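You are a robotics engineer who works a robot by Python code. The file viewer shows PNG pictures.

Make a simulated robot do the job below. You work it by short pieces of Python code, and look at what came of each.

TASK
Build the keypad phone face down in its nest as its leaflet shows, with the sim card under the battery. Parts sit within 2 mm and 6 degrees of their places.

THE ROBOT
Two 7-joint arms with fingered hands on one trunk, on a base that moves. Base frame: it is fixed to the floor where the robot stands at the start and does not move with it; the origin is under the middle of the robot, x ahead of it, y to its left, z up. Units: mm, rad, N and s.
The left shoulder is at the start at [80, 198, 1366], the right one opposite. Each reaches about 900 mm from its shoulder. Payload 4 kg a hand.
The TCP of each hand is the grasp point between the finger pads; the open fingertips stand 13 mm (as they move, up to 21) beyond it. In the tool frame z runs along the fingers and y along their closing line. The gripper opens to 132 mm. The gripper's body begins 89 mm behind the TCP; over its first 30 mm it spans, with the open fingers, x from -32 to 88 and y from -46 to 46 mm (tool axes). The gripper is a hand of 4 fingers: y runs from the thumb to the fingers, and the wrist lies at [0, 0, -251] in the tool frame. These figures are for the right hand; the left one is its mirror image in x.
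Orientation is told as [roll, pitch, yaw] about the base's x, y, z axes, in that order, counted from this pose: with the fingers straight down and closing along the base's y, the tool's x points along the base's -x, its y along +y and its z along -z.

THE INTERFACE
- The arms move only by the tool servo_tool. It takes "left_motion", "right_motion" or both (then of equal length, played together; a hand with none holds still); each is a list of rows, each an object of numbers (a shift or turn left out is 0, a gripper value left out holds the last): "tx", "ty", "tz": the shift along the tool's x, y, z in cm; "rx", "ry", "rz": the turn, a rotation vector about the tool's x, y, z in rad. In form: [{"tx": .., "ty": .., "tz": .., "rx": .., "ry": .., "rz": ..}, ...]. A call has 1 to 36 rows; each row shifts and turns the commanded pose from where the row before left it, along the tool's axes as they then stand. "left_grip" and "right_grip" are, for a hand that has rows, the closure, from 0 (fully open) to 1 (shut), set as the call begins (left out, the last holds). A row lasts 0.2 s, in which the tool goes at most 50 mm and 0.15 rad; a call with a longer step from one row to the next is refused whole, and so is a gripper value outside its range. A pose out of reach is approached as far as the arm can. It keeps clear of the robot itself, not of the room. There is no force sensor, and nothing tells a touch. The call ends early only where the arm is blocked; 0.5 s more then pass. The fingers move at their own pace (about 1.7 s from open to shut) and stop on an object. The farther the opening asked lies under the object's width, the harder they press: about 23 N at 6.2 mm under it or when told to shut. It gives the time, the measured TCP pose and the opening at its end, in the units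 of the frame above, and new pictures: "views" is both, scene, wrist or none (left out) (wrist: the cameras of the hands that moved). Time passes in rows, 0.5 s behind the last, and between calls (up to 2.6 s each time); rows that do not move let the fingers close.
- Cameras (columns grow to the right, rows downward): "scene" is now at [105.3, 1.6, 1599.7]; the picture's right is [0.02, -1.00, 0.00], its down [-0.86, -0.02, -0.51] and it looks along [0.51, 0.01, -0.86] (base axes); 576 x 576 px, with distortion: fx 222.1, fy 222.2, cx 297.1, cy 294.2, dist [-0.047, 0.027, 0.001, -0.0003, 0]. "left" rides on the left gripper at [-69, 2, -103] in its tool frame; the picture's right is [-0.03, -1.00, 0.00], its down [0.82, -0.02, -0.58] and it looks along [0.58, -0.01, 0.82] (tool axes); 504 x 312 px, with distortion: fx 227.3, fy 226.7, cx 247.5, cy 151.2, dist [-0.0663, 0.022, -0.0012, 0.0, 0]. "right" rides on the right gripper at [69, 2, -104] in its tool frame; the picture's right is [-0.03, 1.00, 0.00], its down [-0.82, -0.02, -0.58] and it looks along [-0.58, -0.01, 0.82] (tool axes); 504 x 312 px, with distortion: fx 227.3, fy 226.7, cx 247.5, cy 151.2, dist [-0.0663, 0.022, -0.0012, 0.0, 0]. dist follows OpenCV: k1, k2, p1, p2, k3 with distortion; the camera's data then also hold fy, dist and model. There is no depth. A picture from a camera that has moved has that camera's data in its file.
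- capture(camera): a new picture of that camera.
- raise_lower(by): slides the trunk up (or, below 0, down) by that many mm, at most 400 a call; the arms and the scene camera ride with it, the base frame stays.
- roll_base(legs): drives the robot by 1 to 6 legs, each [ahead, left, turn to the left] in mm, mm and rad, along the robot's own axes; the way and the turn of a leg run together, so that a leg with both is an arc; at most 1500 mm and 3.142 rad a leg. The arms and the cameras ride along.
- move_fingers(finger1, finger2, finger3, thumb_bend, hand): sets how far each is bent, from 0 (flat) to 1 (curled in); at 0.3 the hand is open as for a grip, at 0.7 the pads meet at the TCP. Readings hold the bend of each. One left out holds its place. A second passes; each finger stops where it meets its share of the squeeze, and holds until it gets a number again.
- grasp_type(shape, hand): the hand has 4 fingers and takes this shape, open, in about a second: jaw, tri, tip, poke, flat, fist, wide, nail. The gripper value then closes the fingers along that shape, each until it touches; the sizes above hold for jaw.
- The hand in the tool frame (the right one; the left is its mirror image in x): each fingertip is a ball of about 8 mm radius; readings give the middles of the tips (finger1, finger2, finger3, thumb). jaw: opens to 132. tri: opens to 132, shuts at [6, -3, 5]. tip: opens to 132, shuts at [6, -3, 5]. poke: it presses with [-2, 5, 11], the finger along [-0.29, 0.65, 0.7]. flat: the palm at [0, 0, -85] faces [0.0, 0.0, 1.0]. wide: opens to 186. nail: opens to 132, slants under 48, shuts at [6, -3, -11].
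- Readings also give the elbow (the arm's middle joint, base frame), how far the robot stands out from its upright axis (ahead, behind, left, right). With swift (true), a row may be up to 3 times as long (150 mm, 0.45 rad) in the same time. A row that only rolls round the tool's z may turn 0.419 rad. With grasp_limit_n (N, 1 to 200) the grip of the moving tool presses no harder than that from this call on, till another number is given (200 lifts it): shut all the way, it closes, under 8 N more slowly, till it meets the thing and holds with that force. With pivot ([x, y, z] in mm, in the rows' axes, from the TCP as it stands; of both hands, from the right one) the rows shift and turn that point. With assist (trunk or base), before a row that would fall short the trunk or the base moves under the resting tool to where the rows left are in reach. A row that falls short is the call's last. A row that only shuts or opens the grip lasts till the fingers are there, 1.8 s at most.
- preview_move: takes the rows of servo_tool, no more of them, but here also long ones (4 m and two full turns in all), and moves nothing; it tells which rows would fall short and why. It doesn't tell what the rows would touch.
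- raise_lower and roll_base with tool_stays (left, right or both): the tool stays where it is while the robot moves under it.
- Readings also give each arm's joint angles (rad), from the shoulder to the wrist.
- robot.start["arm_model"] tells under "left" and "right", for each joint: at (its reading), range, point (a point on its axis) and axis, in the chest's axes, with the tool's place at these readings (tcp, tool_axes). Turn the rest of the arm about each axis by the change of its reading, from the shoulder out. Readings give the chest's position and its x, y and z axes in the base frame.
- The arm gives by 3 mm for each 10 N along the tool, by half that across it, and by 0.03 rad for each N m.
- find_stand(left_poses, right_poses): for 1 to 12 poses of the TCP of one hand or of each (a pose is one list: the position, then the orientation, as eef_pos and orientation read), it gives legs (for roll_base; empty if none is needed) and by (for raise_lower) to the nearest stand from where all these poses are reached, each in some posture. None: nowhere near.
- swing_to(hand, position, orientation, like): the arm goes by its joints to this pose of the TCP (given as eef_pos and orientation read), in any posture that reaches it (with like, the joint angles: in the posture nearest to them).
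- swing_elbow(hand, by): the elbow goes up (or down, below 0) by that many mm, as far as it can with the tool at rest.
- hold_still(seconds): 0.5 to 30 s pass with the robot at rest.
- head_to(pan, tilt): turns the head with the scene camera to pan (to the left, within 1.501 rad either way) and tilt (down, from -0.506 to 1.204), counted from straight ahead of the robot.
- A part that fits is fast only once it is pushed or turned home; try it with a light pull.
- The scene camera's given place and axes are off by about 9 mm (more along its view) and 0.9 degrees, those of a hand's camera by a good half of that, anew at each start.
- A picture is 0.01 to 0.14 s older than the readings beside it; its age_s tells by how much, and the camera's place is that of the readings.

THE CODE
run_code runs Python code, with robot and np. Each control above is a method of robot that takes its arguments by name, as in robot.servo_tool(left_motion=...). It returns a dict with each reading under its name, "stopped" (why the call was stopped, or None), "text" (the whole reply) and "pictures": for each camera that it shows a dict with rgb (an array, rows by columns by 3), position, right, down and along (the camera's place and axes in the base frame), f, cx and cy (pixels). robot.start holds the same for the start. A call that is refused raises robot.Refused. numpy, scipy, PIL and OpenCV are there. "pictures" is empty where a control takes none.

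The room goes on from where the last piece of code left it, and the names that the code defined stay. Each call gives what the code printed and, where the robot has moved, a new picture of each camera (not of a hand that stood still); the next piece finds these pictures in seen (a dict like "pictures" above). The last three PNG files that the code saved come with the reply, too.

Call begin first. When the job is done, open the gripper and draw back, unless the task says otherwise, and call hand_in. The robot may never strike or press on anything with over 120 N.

Request:
begin()

```text
The code runs in /workdir/runs/start0.
clock: 0.0
left_eef_pos: [353.2, 161.5, 987.2]
left_orientation: [0.001, -0.001, 0.0]
left_width: 131.9
left_shape: jaw
left_bend: [0.3, 0.3, 0.3, 0.3]
left_fingertips: [[-18.0, 73.2, 5.2], [18.1, 73.6, 5.1], [18.2, -74.3, 5.2], [-17.7, -74.3, 4.7]]
left_joint angles: [-0.129, -0.916, 1.457, 1.482, 1.969, 2.726, -2.615]
left_elbow: [63.2, 201.3, 1136.2]
right_eef_pos: [368.3, -126.0, 987.3]
right_orientation: [0.0, -0.001, 0.0]
right_width: 131.7
right_shape: jaw
right_bend: [0.3, 0.3, 0.3, 0.3]
right_fingertips: [[17.9, 74.3, 5.1], [-17.9, 74.0, 4.7], [-18.0, -74.0, 5.1], [17.5, -74.4, 5.0]]
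right_joint angles: [-0.243, -0.766, 1.372, 1.454, 1.847, 2.861, 0.52]
right_elbow: [86.7, -193.7, 1128.7]
trunk travel left (down, up): [-775.0, 65.0]
robot x, y, heading: [2.1, 0.1, -0.003]
stands out: [448.0, 275.0, 275.0, 291.0]
chest position: [1.8, -1.0, 1365.0]
chest axes: [[1.0, 0.0, -0.0009], [0.0, 1.0, -0.0001], [0.0009, 0.0001, 1.0]]
head pan, tilt: [0.019, 1.037]
at 0 s; pictures: scene, right, left
```

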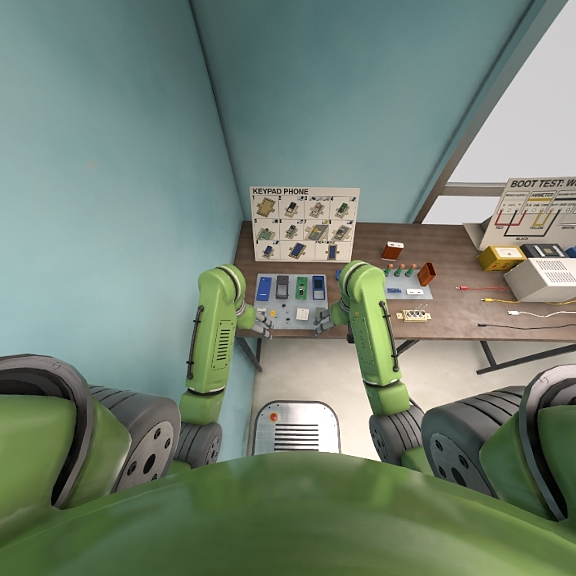

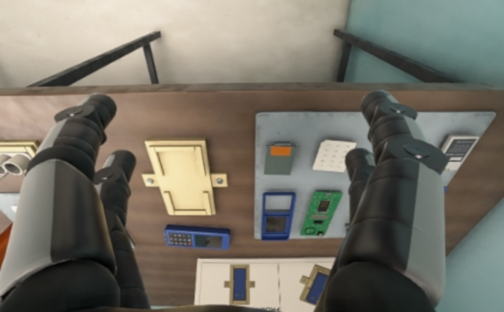

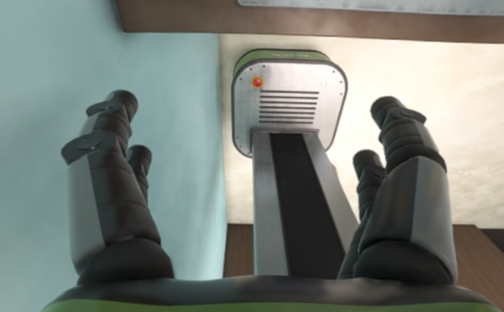

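```python
import numpy as np, cv2
from PIL import Image
print(robot.start.keys())
for k,v in robot.start.items():
    if k not in('pictures','text'): print(k,v)
for c,p in robot.start['pictures'].items():
    print(c,{k:(v if k!='rgb' else v.shape) for k,v in p.items()})
def crop(p,box,s,name):
    im=Image.fromarray(p['rgb'] if isinstance(p,dict) else p).crop(box)
    im=im.resize((int(im.width*s),int(im.height*s)),Image.LANCZOS); im.save(name)
crop(robot.start['pictures']['scene'],(230,170,450,350),5,'a.png')
crop(robot.start['pictures']['right'],(0,0,504,312),2.5,'b.png')
```

```text
dict_keys(['stopped', 'text', 'clock', 'left_eef_pos', 'left_orientation', 'left_width', 'left_shape', 'left_bend', 'left_fingertips', 'left_joint angles', 'left_elbow', 'right_eef_pos', 'right_orientation', 'right_width', 'right_shape', 'right_bend', 'right_fingertips', 'right_joint angles', 'right_elbow', 'trunk travel left (down, up)', 'robot x, y, heading', 'stands out', 'chest position', 'chest axes', 'head pan, tilt', 'pictures', 'arm_model'])
stopped None
clock 0.0
left_eef_pos [353.2, 161.5, 987.2]
left_orientation [0.001, -0.001, 0.0]
left_width 131.9
left_shape jaw
left_bend [0.3, 0.3, 0.3, 0.3]
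left_fingertips [[-18.0, 73.2, 5.2], [18.1, 73.6, 5.1], [18.2, -74.3, 5.2], [-17.7, -74.3, 4.7]]
left_joint angles [-0.129, -0.916, 1.457, 1.482, 1.969, 2.726, -2.615]
left_elbow [63.2, 201.3, 1136.2]
right_eef_pos [368.3, -126.0, 987.3]
right_orientation [0.0, -0.001, 0.0]
right_width 131.7
right_shape jaw
right_bend [0.3, 0.3, 0.3, 0.3]
right_fingertips [[17.9, 74.3, 5.1], [-17.9, 74.0, 4.7], [-18.0, -74.0, 5.1], [17.5, -74.4, 5.0]]
right_joint angles [-0.243, -0.766, 1.372, 1.454, 1.847, 2.861, 0.52]
right_elbow [86.7, -193.7, 1128.7]
trunk travel left (down, up) [-775.0, 65.0]
robot x, y, heading [2.1, 0.1, -0.003]
stands out [448.0, 275.0, 275.0, 291.0]
chest position [1.8, -1.0, 1365.0]
chest axes [[1.0, 0.0, -0.0009], [0.0, 1.0, -0.0001], [0.0009, 0.0001, 1.0]]
head pan, tilt [0.019, 1.037]
arm_model {'left': {'at': [-0.12968, -0.91612, 1.457, 1.48126, 1.96891, 2.7269, -2.61381], 'range': [[-1.8675, 1.8675], [-1.15192, 2.16421], [-0.45379, 1.65806], [0.03491, 2.56563], [-2.86234, 2.86234], [-2.86234, 2.86234], [-3.00197, 3.00197]], 'point': [[78.7, 197.4, 100.3], [78.8, 197.5, 0.2], [-53.2, 214.7, -102.2], [63.3, 199.5, -227.5], [166.0, 186.1, -217.2], [351.1, 162.0, -126.6], [351.1, 162.0, -196.6]], 'axis': [[-0.0009, -0.0001, 1.0], [-0.1293, -0.9916, -0.0002], [-0.1293, -0.9916, -0.0002], [-0.1293, -0.9916, -0.0002], [-0.8919, 0.1164, -0.4369], [-0.7485, 0.4361, 0.4995], [-0.0009, 0.0, 1.0]], 'slides': [False, False, False, False, False, False, False], 'tcp': [351.3, 162.0, -377.9], 'tool_axes': [[-1.0, 0.0001, -0.0009], [0.0001, 1.0, 0.0], [0.0009, 0.0, -1.0]]}, 'right': {'at': [-0.2433, -0.76585, 1.37235, 1.45368, 1.84691, 2.86007, 0.51958], 'range': [[-1.8675, 1.8675], [-1.15192, 2.16421], [-0.45379, 1.65806], [0.03491, 2.56563], [-2.86234, 2.86234], [-2.86234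, 2.86234], [-3.00197, 3.00197]], 'point': [[78.7, -197.6, 100.2], [78.8, -197.6, 0.2], [-34.1, -225.7, -121.0], [87.7, -195.4, -238.3], [187.7, -170.6, -224.1], [365.4, -126.5, -126.4], [365.4, -126.5, -196.4]], 'axis': [[0.0009, 0.0001, -1.0], [0.241, -0.9705, 0.0002], [0.241, -0.9705, 0.0002], [0.241, -0.9705, 0.0002], [0.8562, 0.2127, 0.4709], [0.7521, 0.4299, -0.4995], [0.0009, 0.0001, -1.0]], 'slides': [False, False, False, False, False, False, False], 'tcp': [365.6, -126.5, -377.7], 'tool_axes': [[-1.0, 0.0, -0.0009], [0.0, 1.0, 0.0001], [0.0009, 0.0001, -1.0]]}}
scene {'position': array([ 105.3,    1.6, 1599.7]), 'right': array([ 0.0197, -0.9998,  0.    ]), 'down': array([-0.8608, -0.017 , -0.5087]), 'along': array([ 0.5086,  0.01  , -0.861 ]), 'f': 222.1, 'cx': 297.1, 'cy': 294.2, 'fy': 222.2, 'dist': array([-0.047 ,  0.027 ,  0.001 , -0.0003,  0.    ]), 'model': 'radial', 'age_s': 0.117, 'rgb': (576, 576, 3)}
right {'position': array([ 297.7, -124. , 1092. ]), 'right': array([ 2.440e-02,  9.997e-01, -3.000e-04]), 'down': array([ 0.8158, -0.0197,  0.578 ]), 'along': array([ 0.5778, -0.0144, -0.8161]), 'f': 227.3, 'cx': 247.5, 'cy': 151.2, 'fy': 226.7, 'dist': array([-0.0663,  0.022 , -0.0012,  0.    ,  0.    ]), 'model': 'radial', 'age_s': 0.112, 'rgb': (312, 504, 3)}
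left {'position': array([ 421.6,  164.8, 1089.6]), 'right': array([ 2.440e-02, -9.997e-01, -7.000e-04]), 'down': array([-0.8153, -0.0203,  0.5788]), 'along': array([-0.5786, -0.0136, -0.8155]), 'f': 227.3, 'cx': 247.5, 'cy': 151.2, 'fy': 226.7, 'dist': array([-0.0663,  0.022 , -0.0012,  0.    ,  0.    ]), 'model': 'radial', 'age_s': 0.097, 'rgb': (312, 504, 3)}
at 0 s; pictures: a.png, b.png
```

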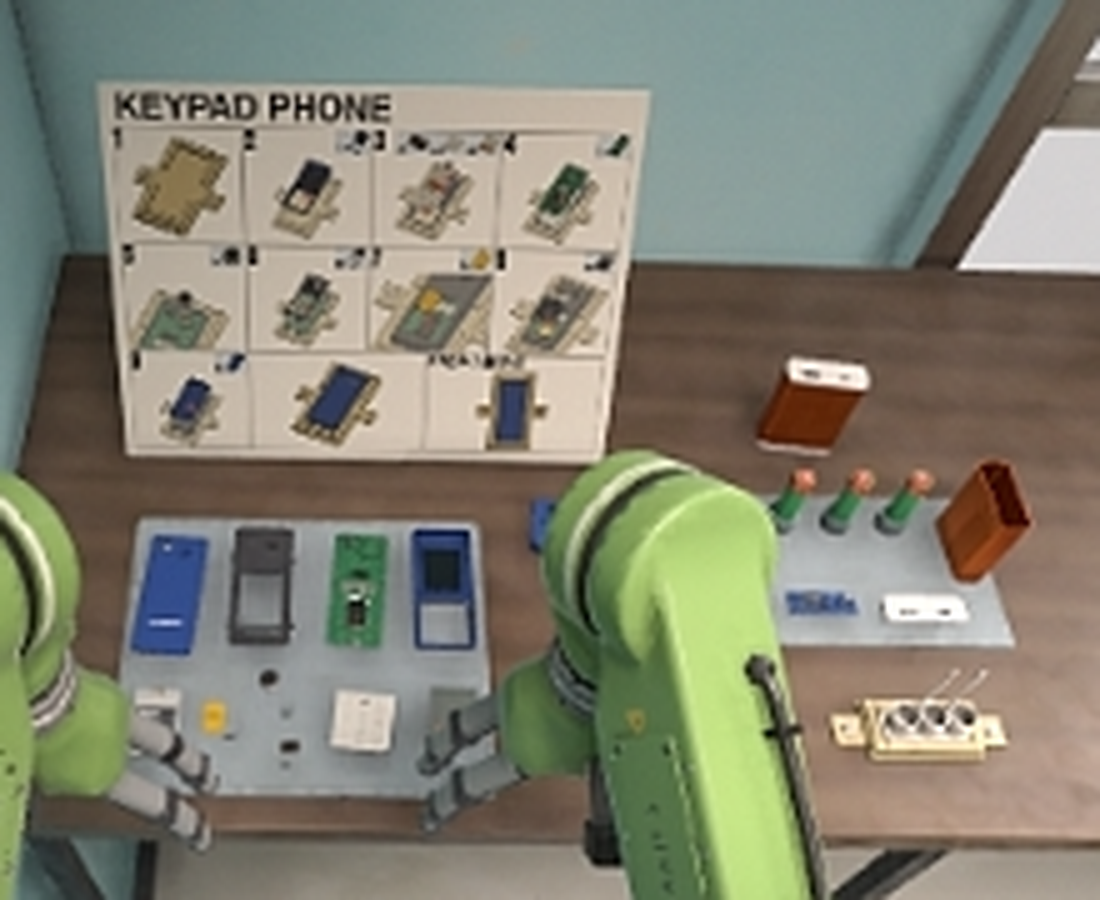

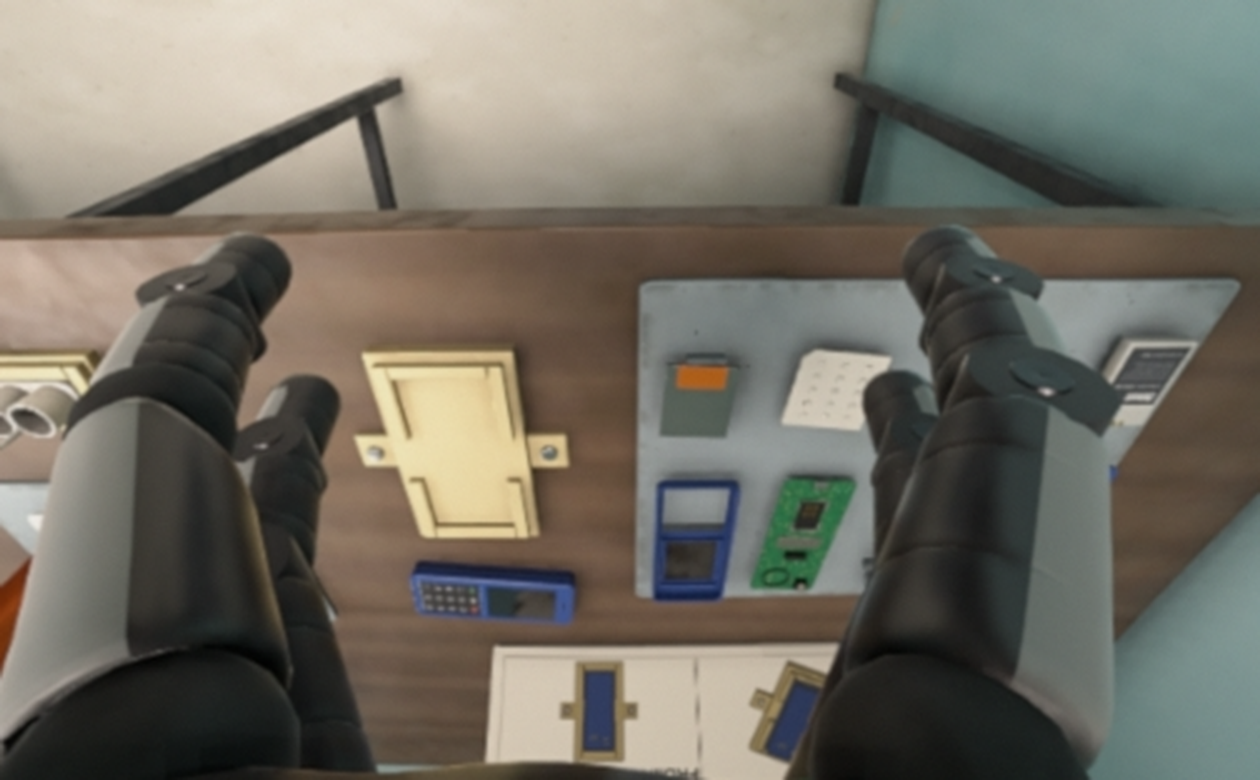

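```python
from scipy.spatial.transform import Rotation as Rot
np.set_printoptions(precision=2,suppress=True,linewidth=150)
def K_of(p): return np.array([[p['f'],0,p['cx']],[0,p.get('fy',p['f']),p['cy']],[0,0,1.]])
def Rc(p): return np.stack([p['right'],p['down'],p['along']],1)
def ray(p,uv):
    n=cv2.undistortPointsIter(np.array(uv,float).reshape(-1,1,2),K_of(p),np.array(p['dist'],float),None,None,(3,50,1e-9)).reshape(-1,2)
    d=np.c_[n,np.ones(len(n))]@Rc(p).T
    d/=np.linalg.norm(d,axis=1,keepdims=True)
    return d if np.ndim(uv)>1 else d[0]
def onz(p,uv,z):
    d=ray(p,uv); o=np.array(p['position'])
    t=(z-o[2])/d[...,2]
    return o+d*np.expand_dims(t,-1)
def proj(p,X):
    X=np.array(X,float); c=(X.reshape(-1,3)-p['position'])@Rc(p)
    uv,_=cv2.projectPoints(c,np.zeros(3),np.zeros(3),K_of(p),np.array(p['dist'],float))
    uv=uv.reshape(-1,2)
    return uv if X.ndim>1 else uv[0]
def tri(obs):
    A=np.zeros((3,3));b=np.zeros(3)
    for p,uv in obs:
        d=ray(p,uv);M=np.eye(3)-np.outer(d,d);A+=M;b+=M@p['position']
    X=np.linalg.solve(A,b)
    return X,[np.round(proj(p,X)-uv,1) for p,uv in obs]
S=robot.start['pictures']['scene'];Rr=robot.start['pictures']['right']
s=lambda u,v:(230+u/5-.5,170+v/5-.5)
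r=lambda u,v:(u/2.5-.5,v/2.5-.5)
print(tri([(S,s(490,797)),(Rr,r(641,282))]))
print(tri([(S,s(478,522)),(Rr,r(637,597))]))
print(tri([(S,s(602,463)),(Rr,r(494,646))]))
print(tri([(S,s(362,720)),(Rr,r(836,390))]))
```

```text
(array([ 435.94, -112.98,  789.84]), [array([ 0.7, -1.5]), array([ 1.7, -4.2])])
(array([ 645.68, -111.96,  858.46]), [array([ 2.2, -0.7]), array([ 5. , -1.9])])
(array([ 698.18, -218.2 ,  867.7 ]), [array([2.3, 0.2]), array([ 5.1, -0.2])])
(array([470.45, -12.21, 851.89]), [array([ 0.8, -1.5]), array([ 2.4, -4.4])])
at 0 s; pictures: none, as the robot has not moved
```

```python
R0=np.diag([-1.,1,-1])
def Rof(o): return Rot.from_euler('xyz',o).as_matrix()@R0
def oof(R): return Rot.from_matrix(R@R0).as_euler('xyz')
last=dict(robot.start)
def upd(r):
    global last
    last=r
    if r.get('stopped'): print('STOPPED',r['stopped'])
    return r
def pose(h): return np.array(last[h+'_eef_pos'],float),Rof(last[h+'_orientation'])
def mkrows(p0,Ra,p1,Rb,step=40,rstep=0.12,n=None):
    rv=Rot.from_matrix(Ra.T@Rb).as_rotvec()
    if n is None: n=max(1,int(np.ceil(np.linalg.norm(p1-p0)/step-1e-6)),int(np.ceil(np.linalg.norm(rv)/rstep-1e-6)))
    rows=[];R=Ra.copy();dR=Rot.from_rotvec(rv/n).as_matrix()
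    for i in range(n):
        t=R.T@((p1-p0)/n)/10
        rows.append(dict(tx=float(t[0]),ty=float(t[1]),tz=float(t[2]),rx=float(rv[0]/n),ry=float(rv[1]/n),rz=float(rv[2]/n)))
        R=R@dR
    return rows
def move(h,p=None,o=None,d=None,step=40,rstep=0.12,grip=None,views='none',quiet=False,**kw):
    p0,Ra=pose(h)
    p1=p0.copy() if p is None else np.array(p,float)
    if d is not None: p1=p1+np.array(d,float)
    Rb=Ra if o is None else (o if np.ndim(o)==2 else Rof(o))
    rows=mkrows(p0,Ra,p1,Rb,step,rstep)
    for i in range(0,len(rows),36):
        a={h+'_motion':rows[i:i+36],'views':views}
        if grip is not None: a[h+'_grip']=grip
        r=upd(robot.servo_tool(**a,**kw))
        if r.get('stopped'): break
    if not quiet: print(h,'at',r[h+'_eef_pos'],r[h+'_orientation'],'w',r[h+'_width'],'err',np.array(r[h+'_eef_pos'])-p1)
    return r
def cap(c):
    r=robot.capture(camera=c); return r['pictures'][c]
V={}
V['r0']=Rr
r_=move('right',[368,-30,987],[0,0,0]); print(r_['text'])
V['r1']=cap('right')
```

```text
right at [365.7, -30.2, 986.0] [0.0, 0.001, 0.0] w 131.7 err [-2.3 -0.2 -1. ]
clock: 1.7
left_eef_pos: [352.9, 162.3, 987.5]
left_orientation: [0.001, 0.001, 0.0]
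left_width: 131.9
left_shape: jaw
left_bend: [0.3, 0.3, 0.3, 0.3]
left_fingertips: [[-18.0, 73.2, 5.2], [18.1, 73.6, 5.1], [18.2, -74.3, 5.2], [-17.7, -74.3, 4.7]]
left_joint angles: [-0.129, -0.887, 1.395, 1.503, 1.997, 2.697, -2.588]
left_elbow: [64.2, 200.4, 1140.6]
right_eef_pos: [365.7, -30.2, 986.0]
right_orientation: [0.0, 0.001, 0.0]
right_width: 131.7
right_shape: jaw
right_bend: [0.3, 0.3, 0.3, 0.3]
right_fingertips: [[17.9, 74.3, 5.1], [-17.9, 74.0, 4.7], [-18.0, -74.0, 5.1], [17.5, -74.4, 5.0]]
right_joint angles: [-0.529, -0.641, 1.374, 1.276, 2.0, 2.691, 0.958]
right_elbow: [113.4, -177.1, 1142.0]
right joints allow a turn about the tool's z of: [2.094, -4.014]
trunk travel left (down, up): [-775.0, 65.0]
robot x, y, heading: [2.1, 0.1, -0.003]
stands out: [448.0, 275.0, 275.0, 327.0]
chest position: [1.8, 1.1, 1375.6]
chest axes: [[1.0, 0.0, -0.001], [0.0, 1.0, -0.0004], [0.001, 0.0004, 1.0]]
head pan, tilt: [0.019, 1.037]
at 2 s; pictures: scene, right
```

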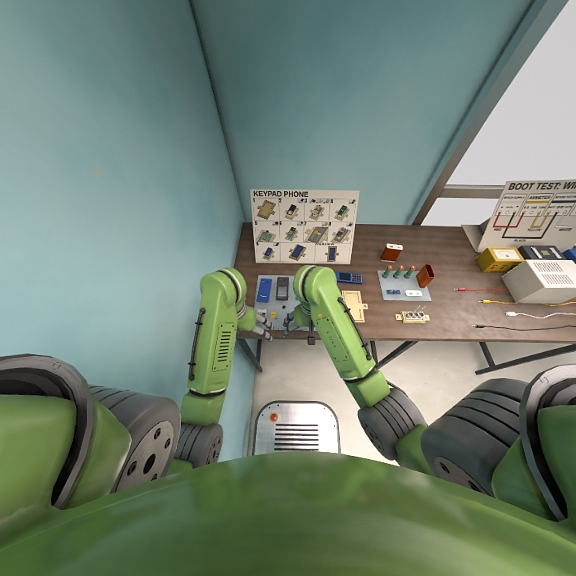

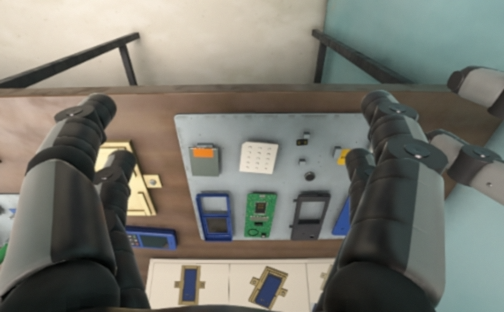

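```python
crop(V['r1'],(0,0,504,312),2.5,'b.png')
for a,b in [((256,112.5),(174,115)),((254.5,238.5),(202,240)),((197.5,258),(150.5,259)),((281,151),(204,152.5))]:
    print(tri([(V['r0'],a),(V['r1'],b)]))
```

```text
(array([ 412.43, -117.08,  851.91]), [array([-0. , -0.4]), array([0. , 0.4])])
(array([ 660.77, -120.34,  851.79]), [array([-0. , -0.4]), array([-0. ,  0.4])])
(array([ 725.84, -234.13,  852.21]), [array([ 0. , -0.3]), array([-0. ,  0.3])])
(array([459.54, -86.7 , 862.73]), [array([-0. , -0.8]), array([0. , 0.8])])
at 2 s; pictures: b.png
```

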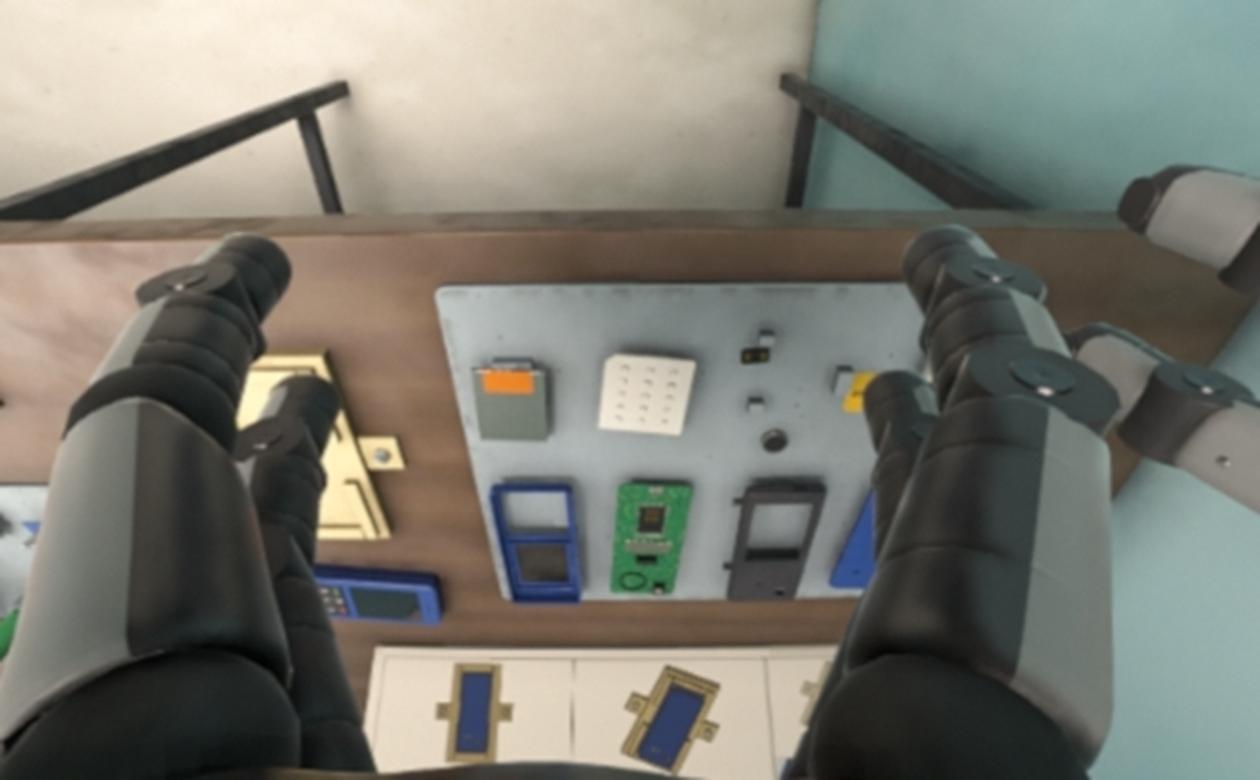

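```python
bl=onz(S,s(126,457),852);br=onz(S,s(602,463),852);print(bl,br,np.linalg.norm(bl-br))
for z in (1050,1100,1130,1160,1200):
    a=onz(S,s(97,83),z);b=onz(S,s(650,91),z);print(z,a,b,np.linalg.norm(a-b))
def prev(h,p,o):
    p0,Ra=pose(h);Rb=o if np.ndim(o)==2 else Rof(o)
    r=robot.preview_move(**{h+'_motion':mkrows(p0,Ra,np.array(p,float),Rb,60,0.2)});print(r['text'])
prev('right',[620,-30,1030],[0,-0.7,0])
```

```text
[709.79 195.98 852.  ] [ 711.51 -213.24  852.  ] 409.2237151532634
1050 [ 941.6   215.93 1050.  ] [ 940.66 -237.13 1050.  ] 453.05565873573994
1100 [ 865.53  196.43 1100.  ] [ 864.67 -215.41 1100.  ] 411.846302838365
1130 [ 819.89  184.74 1130.  ] [ 819.08 -202.38 1130.  ] 387.12068929993995
1160 [ 774.25  173.04 1160.  ] [ 773.49 -189.36 1160.  ] 362.3950757615151
1200 [ 713.4   157.44 1200.  ] [ 712.71 -171.98 1200.  ] 329.42759104361517
every row is in reach
right fingertips at the last pose, as now bent (base frame): [[610.0, 44.0, 1016.0], [638.0, 44.0, 1039.0], [638.0, -104.0, 1039.0], [610.0, -104.0, 1016.0]]
at 2 s; pictures: scene
```

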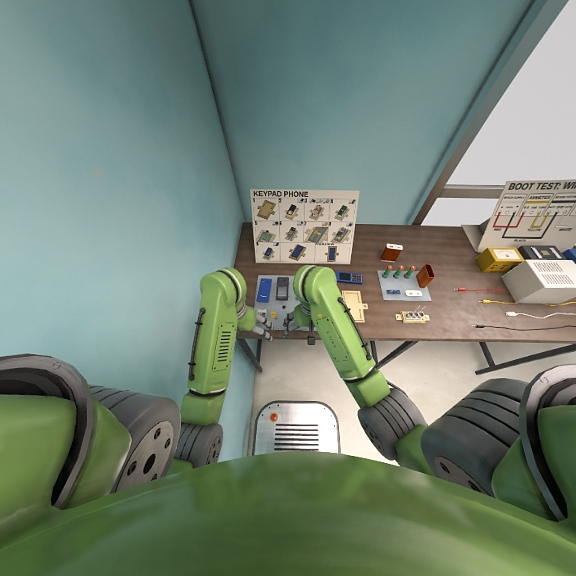

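```python
move('right',[420,-60,1050],[0,-0.3,0])
upd(robot.grasp_type(shape='wide',hand='right'))
move('right',[650,-20,1040],[0,-0.7,0])
V['l0']=cap('right')
def show(p,s=2.5,name='a.png',rot=True,box=None):
    im=Image.fromarray(p['rgb'])
    if box: im=im.crop(box)
    im=im.resize((int(im.width*s),int(im.height*s)),Image.BICUBIC)
    if rot: im=im.rotate(180)
    im.save(name)
show(V['l0'])
```

```text
right at [421.7, -59.6, 1050.2] [0.002, -0.298, 0.003] w 131.7 err [1.7 0.4 0.2]
right at [648.5, -23.3, 1041.9] [0.002, -0.698, -0.007] w 184.9 err [-1.5 -3.3  1.9]
at 5 s; pictures: scene, right, a.png
```

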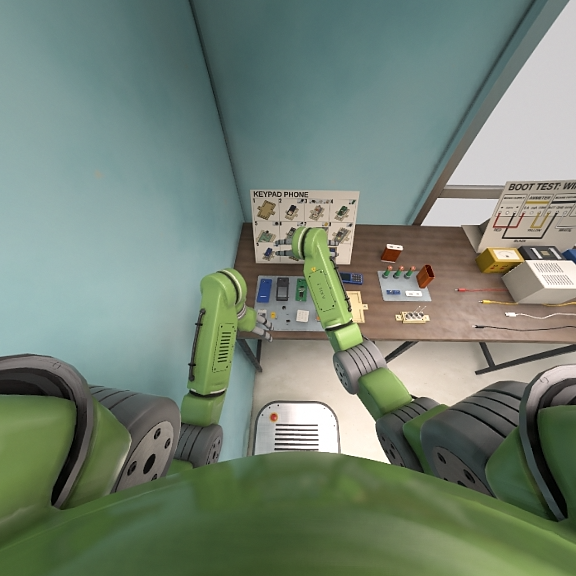

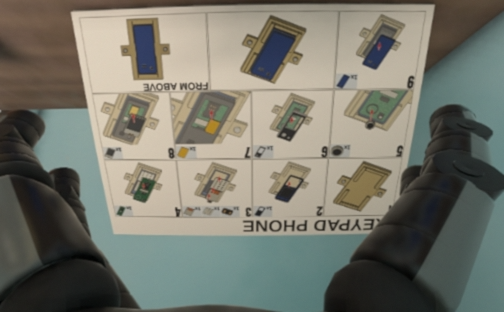

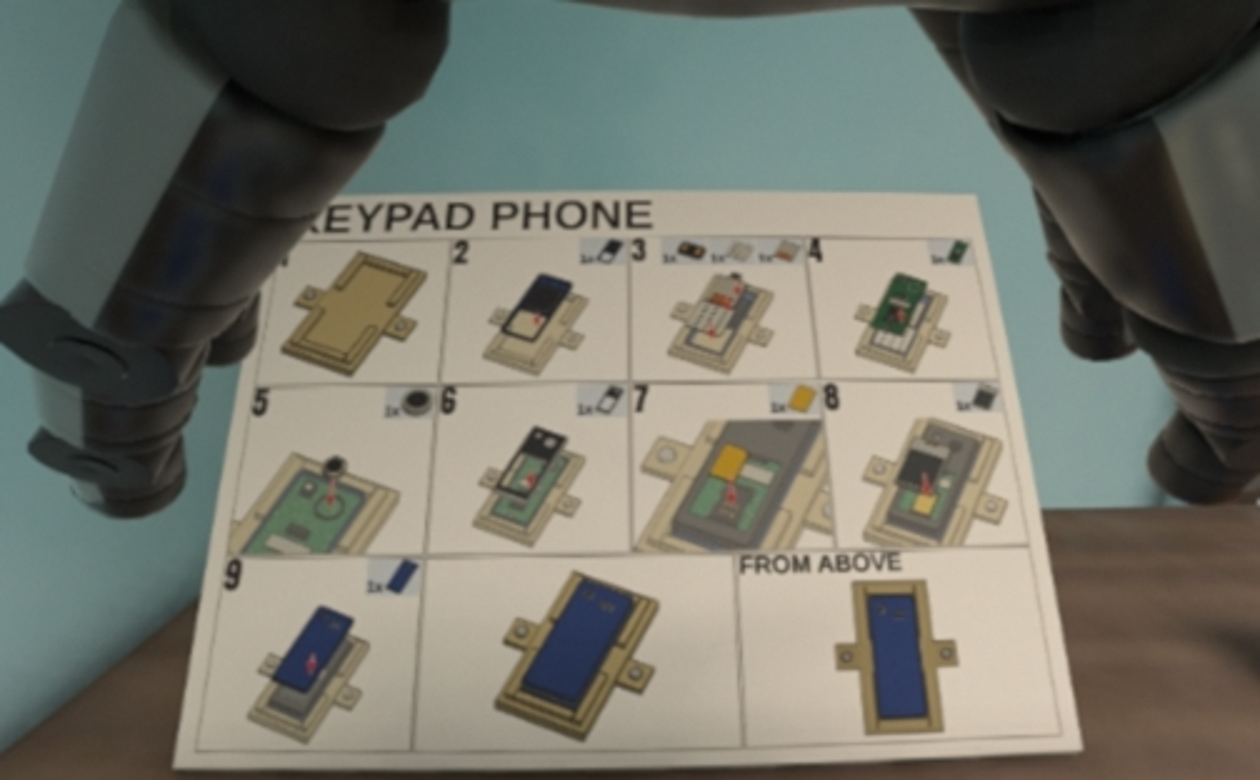

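```python
def un(u,v,s=2.5,box=(0,0,504,312)):  # from rotated, enlarged picture back to pixel
    return (box[2]-u/s-.5, box[3]-v/s-.5)
p=V['l0']
BL=onz(p,un(174,768),851);BR=onz(p,un(1082,750),851);print(BL,BR,np.linalg.norm(BL-BR))
d=ray(p,un(975,196))
for t in range(250,420,20):
    X=p['position']+d*t;e=(BR-BL)/np.linalg.norm(BR-BL);print(t,X,np.linalg.norm(X-BR),(X-BR)@e)
print(p['position'])
```

```text
[737.42 196.43 851.  ] [ 729.74 -229.86  851.  ] 426.3601091927679
250 [ 742.22 -150.52 1097.79] 259.53153024101425 -79.55403761936232
270 [ 759.26 -160.87 1099.39] 259.4794072106907 -69.51712056356058
290 [ 776.3  -171.21 1100.99] 260.9645767984235 -59.480203507758894
310 [ 793.34 -181.56 1102.59] 263.96109167971935 -49.44328645195717
330 [ 810.38 -191.9  1104.19] 268.41834046487605 -39.406369396155476
350 [ 827.43 -202.25 1105.79] 274.2651145791002 -29.36945234035375
370 [ 844.47 -212.59 1107.39] 281.4148195320493 -19.332535284552055
390 [ 861.51 -222.94 1108.99] 289.7710272429332 -9.295618228750334
410 [ 878.55 -233.29 1110.59] 299.23267837352535 0.7412988270513632
[ 529.2  -21.2 1077.8]
at 5 s; pictures: none, as the robot has not moved
```

```python
L0=np.array([733,0,851.]);Lu=np.array([0.494,0,0.87]);Ln=np.array([-0.87,0,0.494])
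def leaf(p,y0,y1,s0,s1,k=6):
    ys=np.arange(y0,y1,-1/k);ss=np.arange(s1,s0,-1/k)
    Y,Sx=np.meshgrid(ys,ss)
    X=L0+Y[...,None]*np.array([0.012,1,0])+Sx[...,None]*Lu
    uv=proj(p,X.reshape(-1,3)).reshape(*Y.shape,2).astype(np.float32)
    return cv2.remap(p['rgb'],uv[...,0],uv[...,1],cv2.INTER_CUBIC)
def lp(y,s,off=35): return L0+Lu*s+Ln*off+np.array([0,y,0])
prev('right',lp(-70,255),[0,-0.95,0])
prev('right',lp(35,255),[0,-0.95,0])
move('right',lp(-70,255,70),[0,-0.95,0])
V['l1']=cap('right')
Image.fromarray(leaf(V['l1'],100,-230,90,290,4)).save('a.png')
```

```text
every row is in reach
right fingertips at the last pose, as now bent (base frame): [[809.0, 33.0, 1083.0], [830.0, 34.0, 1112.0], [830.0, -168.0, 1113.0], [808.0, -169.0, 1084.0]]
every row is in reach
right fingertips at the last pose, as now bent (base frame): [[809.0, 138.0, 1082.0], [829.0, 139.0, 1112.0], [830.0, -63.0, 1112.0], [807.0, -64.0, 1084.0]]
right at [798.1, -67.0, 1106.1] [0.002, -0.954, -0.001] w 184.9 err [ 0.03  3.   -1.33]
at 7 s; pictures: scene, right, a.png
```

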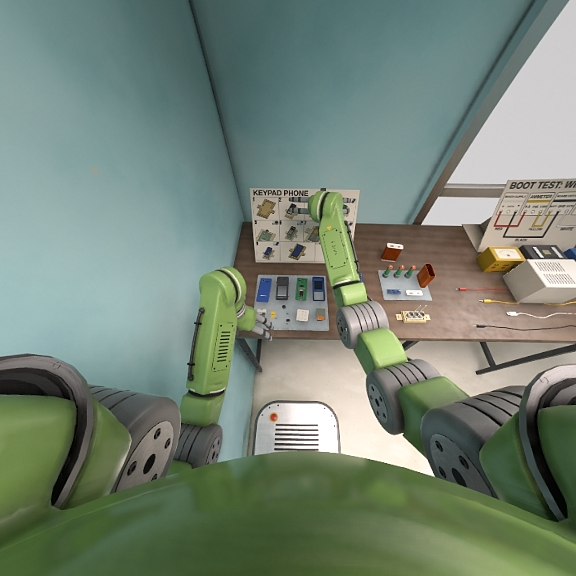

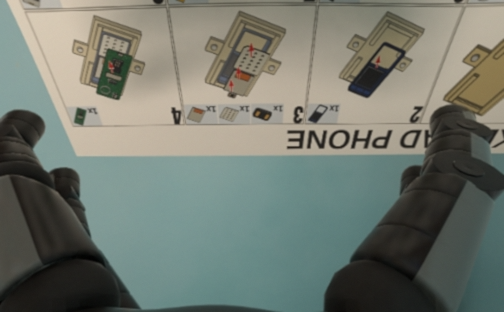

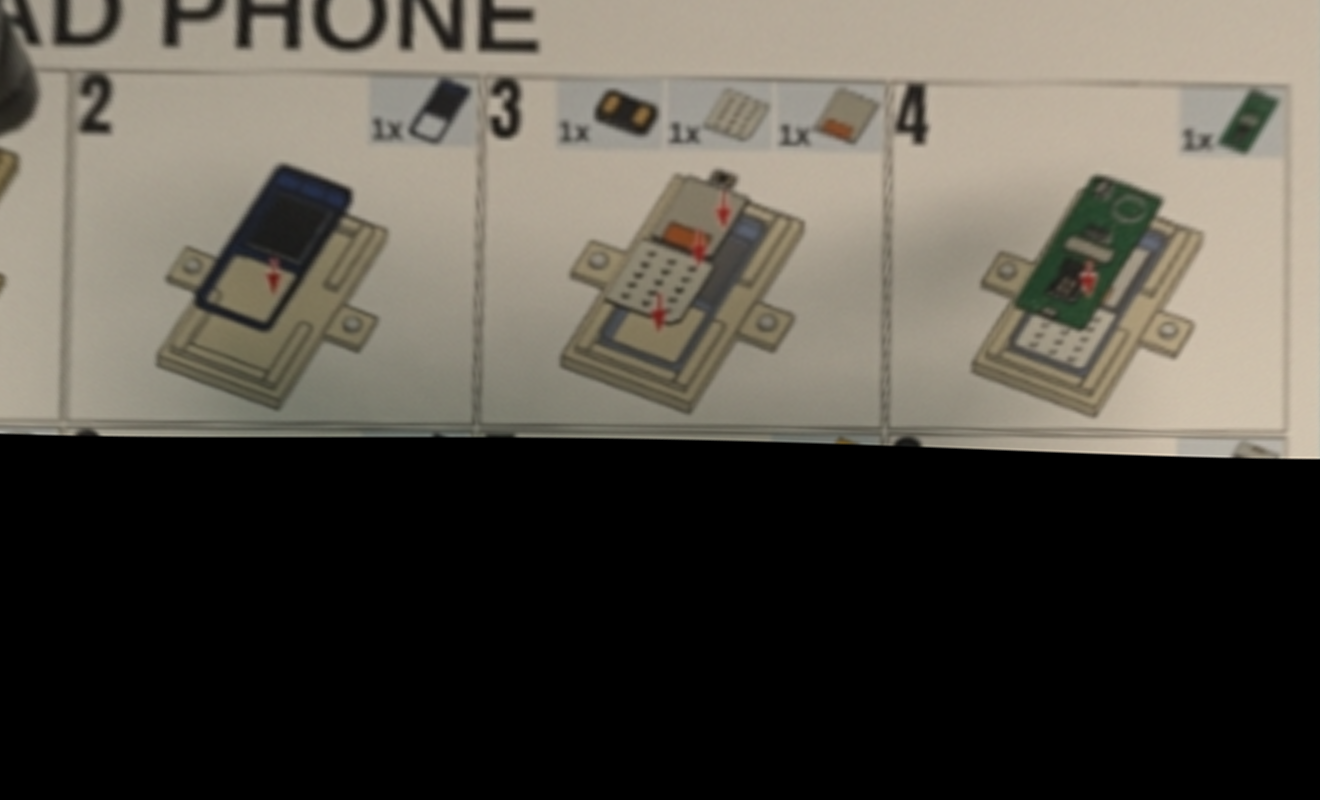

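```python
X,e=tri([(V['l0'],un(975,196)),(V['l1'],(77,156))]);print(X,e,(X-L0)@Ln)
X,e=tri([(V['l0'],un(632,381)),(V['l1'],(318,3))]);print(X,e,(X-L0)@Ln)
move('right',lp(-70,255,25),[0,-0.95,0],step=25)
V['l3']=cap('right')
Image.fromarray(leaf(V['l3'],-15,-125,180,280,10)).save('a.png')
move('right',lp(-170,255,25),[0,-0.95,0],step=35)
V['l4']=cap('right')
Image.fromarray(leaf(V['l4'],-120,-230,180,280,10)).save('b.png')
```

```text
[ 889.18 -239.62 1111.39] [array([ 0.1, -0.1]), array([-0.1,  0.2])] -7.245612004203183
[ 814.54  -22.07 1014.99] [array([0.8, 0.5]), array([-1.4, -1.2])] 10.070721064213329
right at [838.2, -70.4, 1086.3] [0.0, -0.954, -0.001] w 184.9 err [ 0.98 -0.4   1.1 ]
right at [837.5, -171.2, 1087.3] [-0.008, -0.946, 0.008] w 184.9 err [ 0.28 -1.2   2.1 ]
at 10 s; pictures: scene, right, a.png, b.png
```

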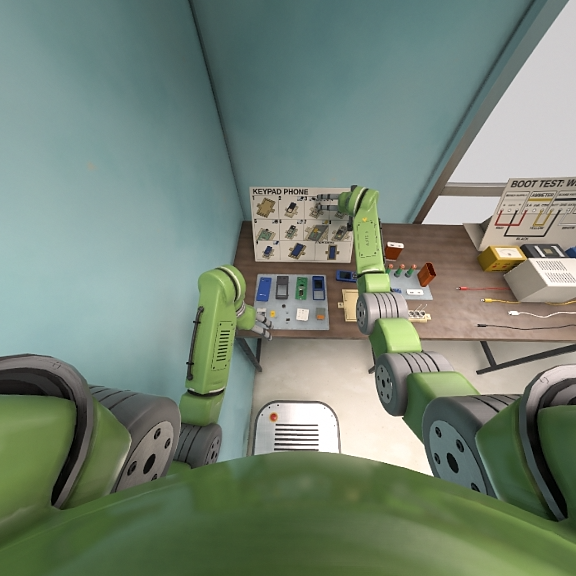

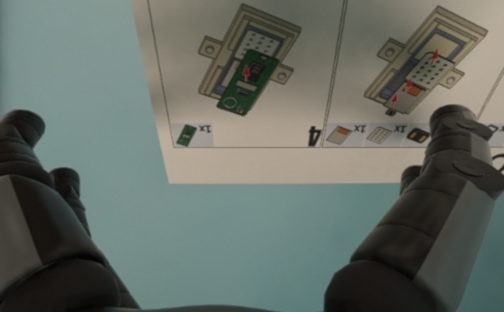

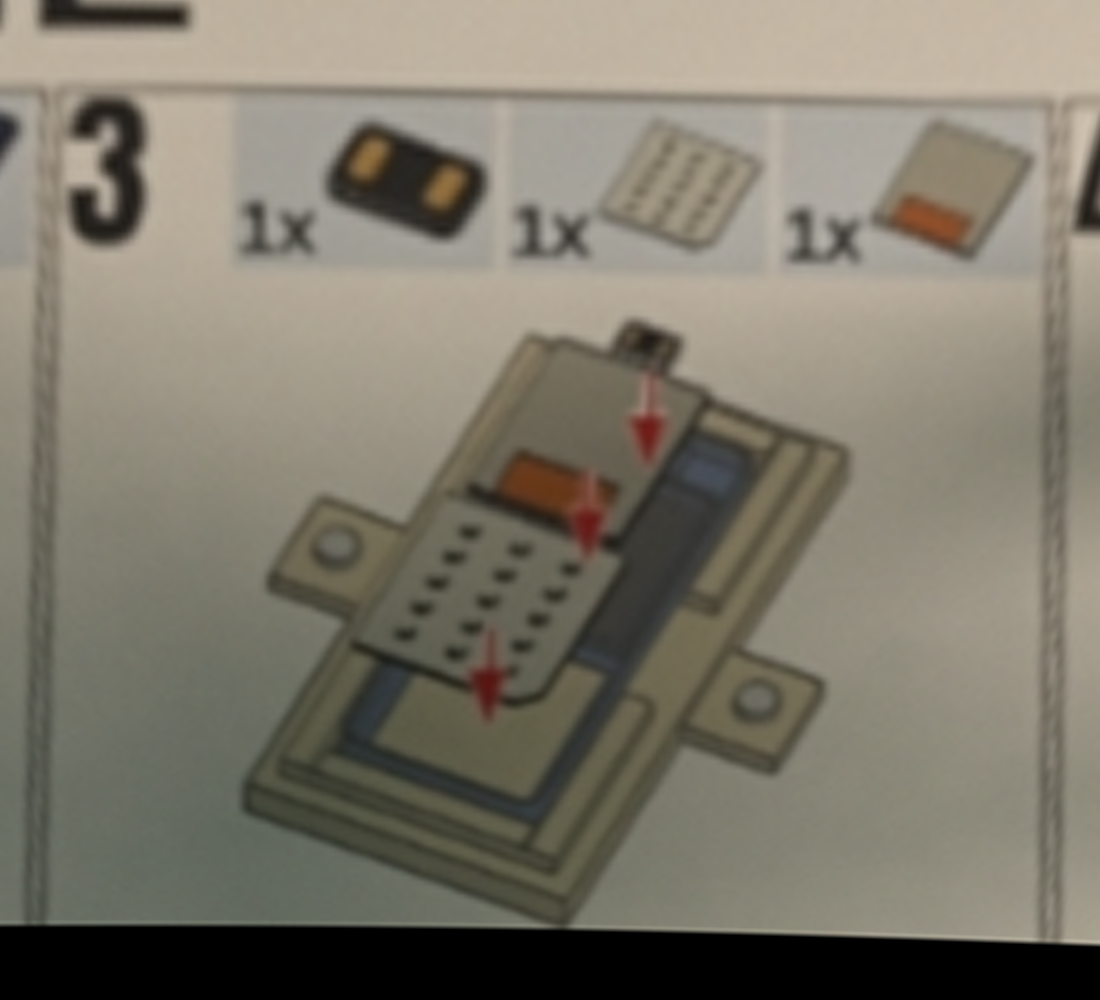

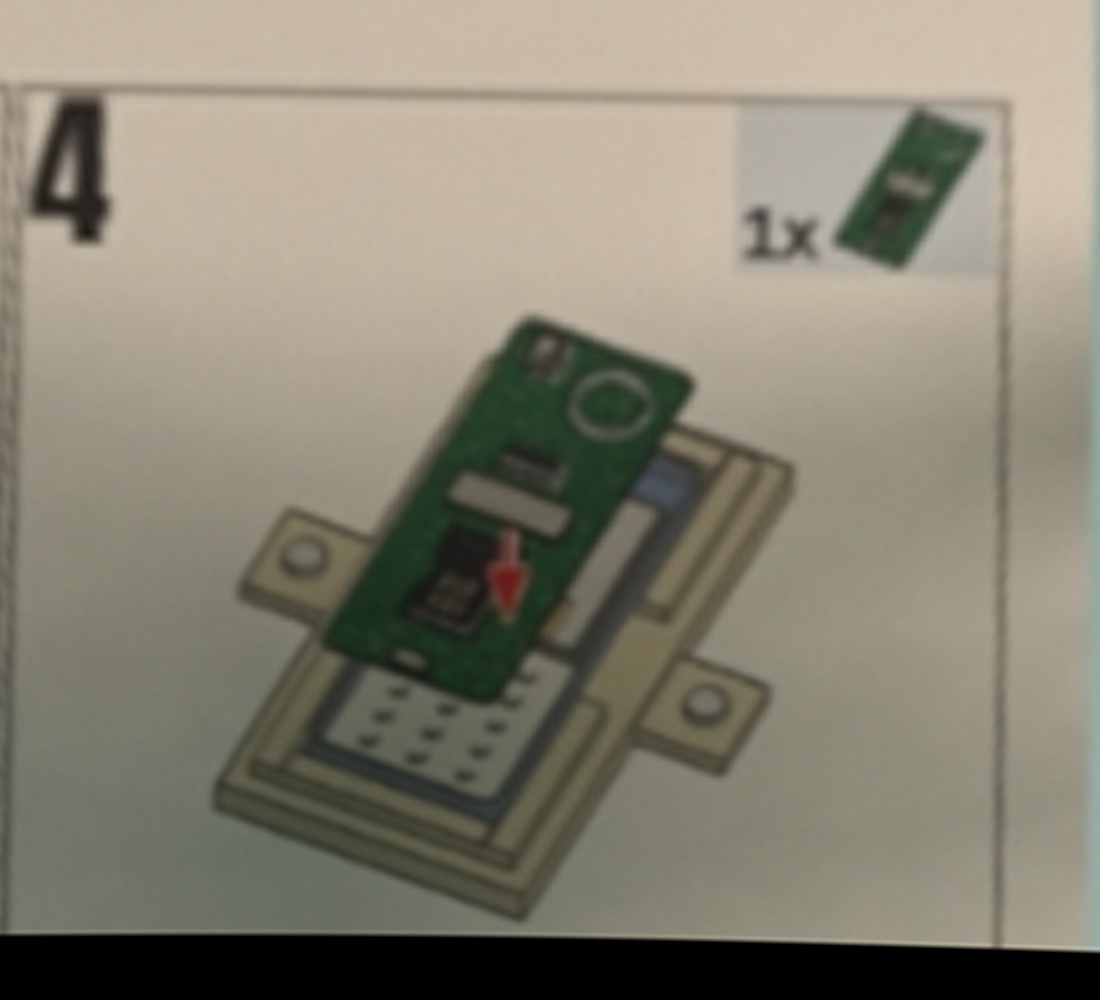

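```python
move('right',lp(-170,165,32),[0,-0.95,0],step=25)
V['l8']=cap('right')
Image.fromarray(leaf(V['l8'],-120,-230,92,192,10)).save('a.png')
move('right',lp(-70,165,32),[0,-0.95,0],step=25)
V['l7']=cap('right')
Image.fromarray(leaf(V['l7'],-15,-125,92,192,10)).save('b.png')
move('right',lp(30,165,32),[0,-0.95,0],step=25)
V['l6']=cap('right')
Image.fromarray(leaf(V['l6'],87,-23,92,192,10)).save('c.png')
```

```text
right at [787.5, -169.2, 1009.1] [0.001, -0.949, -0.001] w 184.9 err [ 0.83  0.8  -1.26]
right at [786.7, -68.9, 1009.3] [-0.001, -0.947, 0.002] w 184.9 err [ 0.03  1.1  -1.06]
right at [786.8, 28.1, 1011.4] [-0.002, -0.958, 0.002] w 184.9 err [ 0.13 -1.9   1.04]
at 14 s; pictures: scene, right, a.png, b.png, c.png
```

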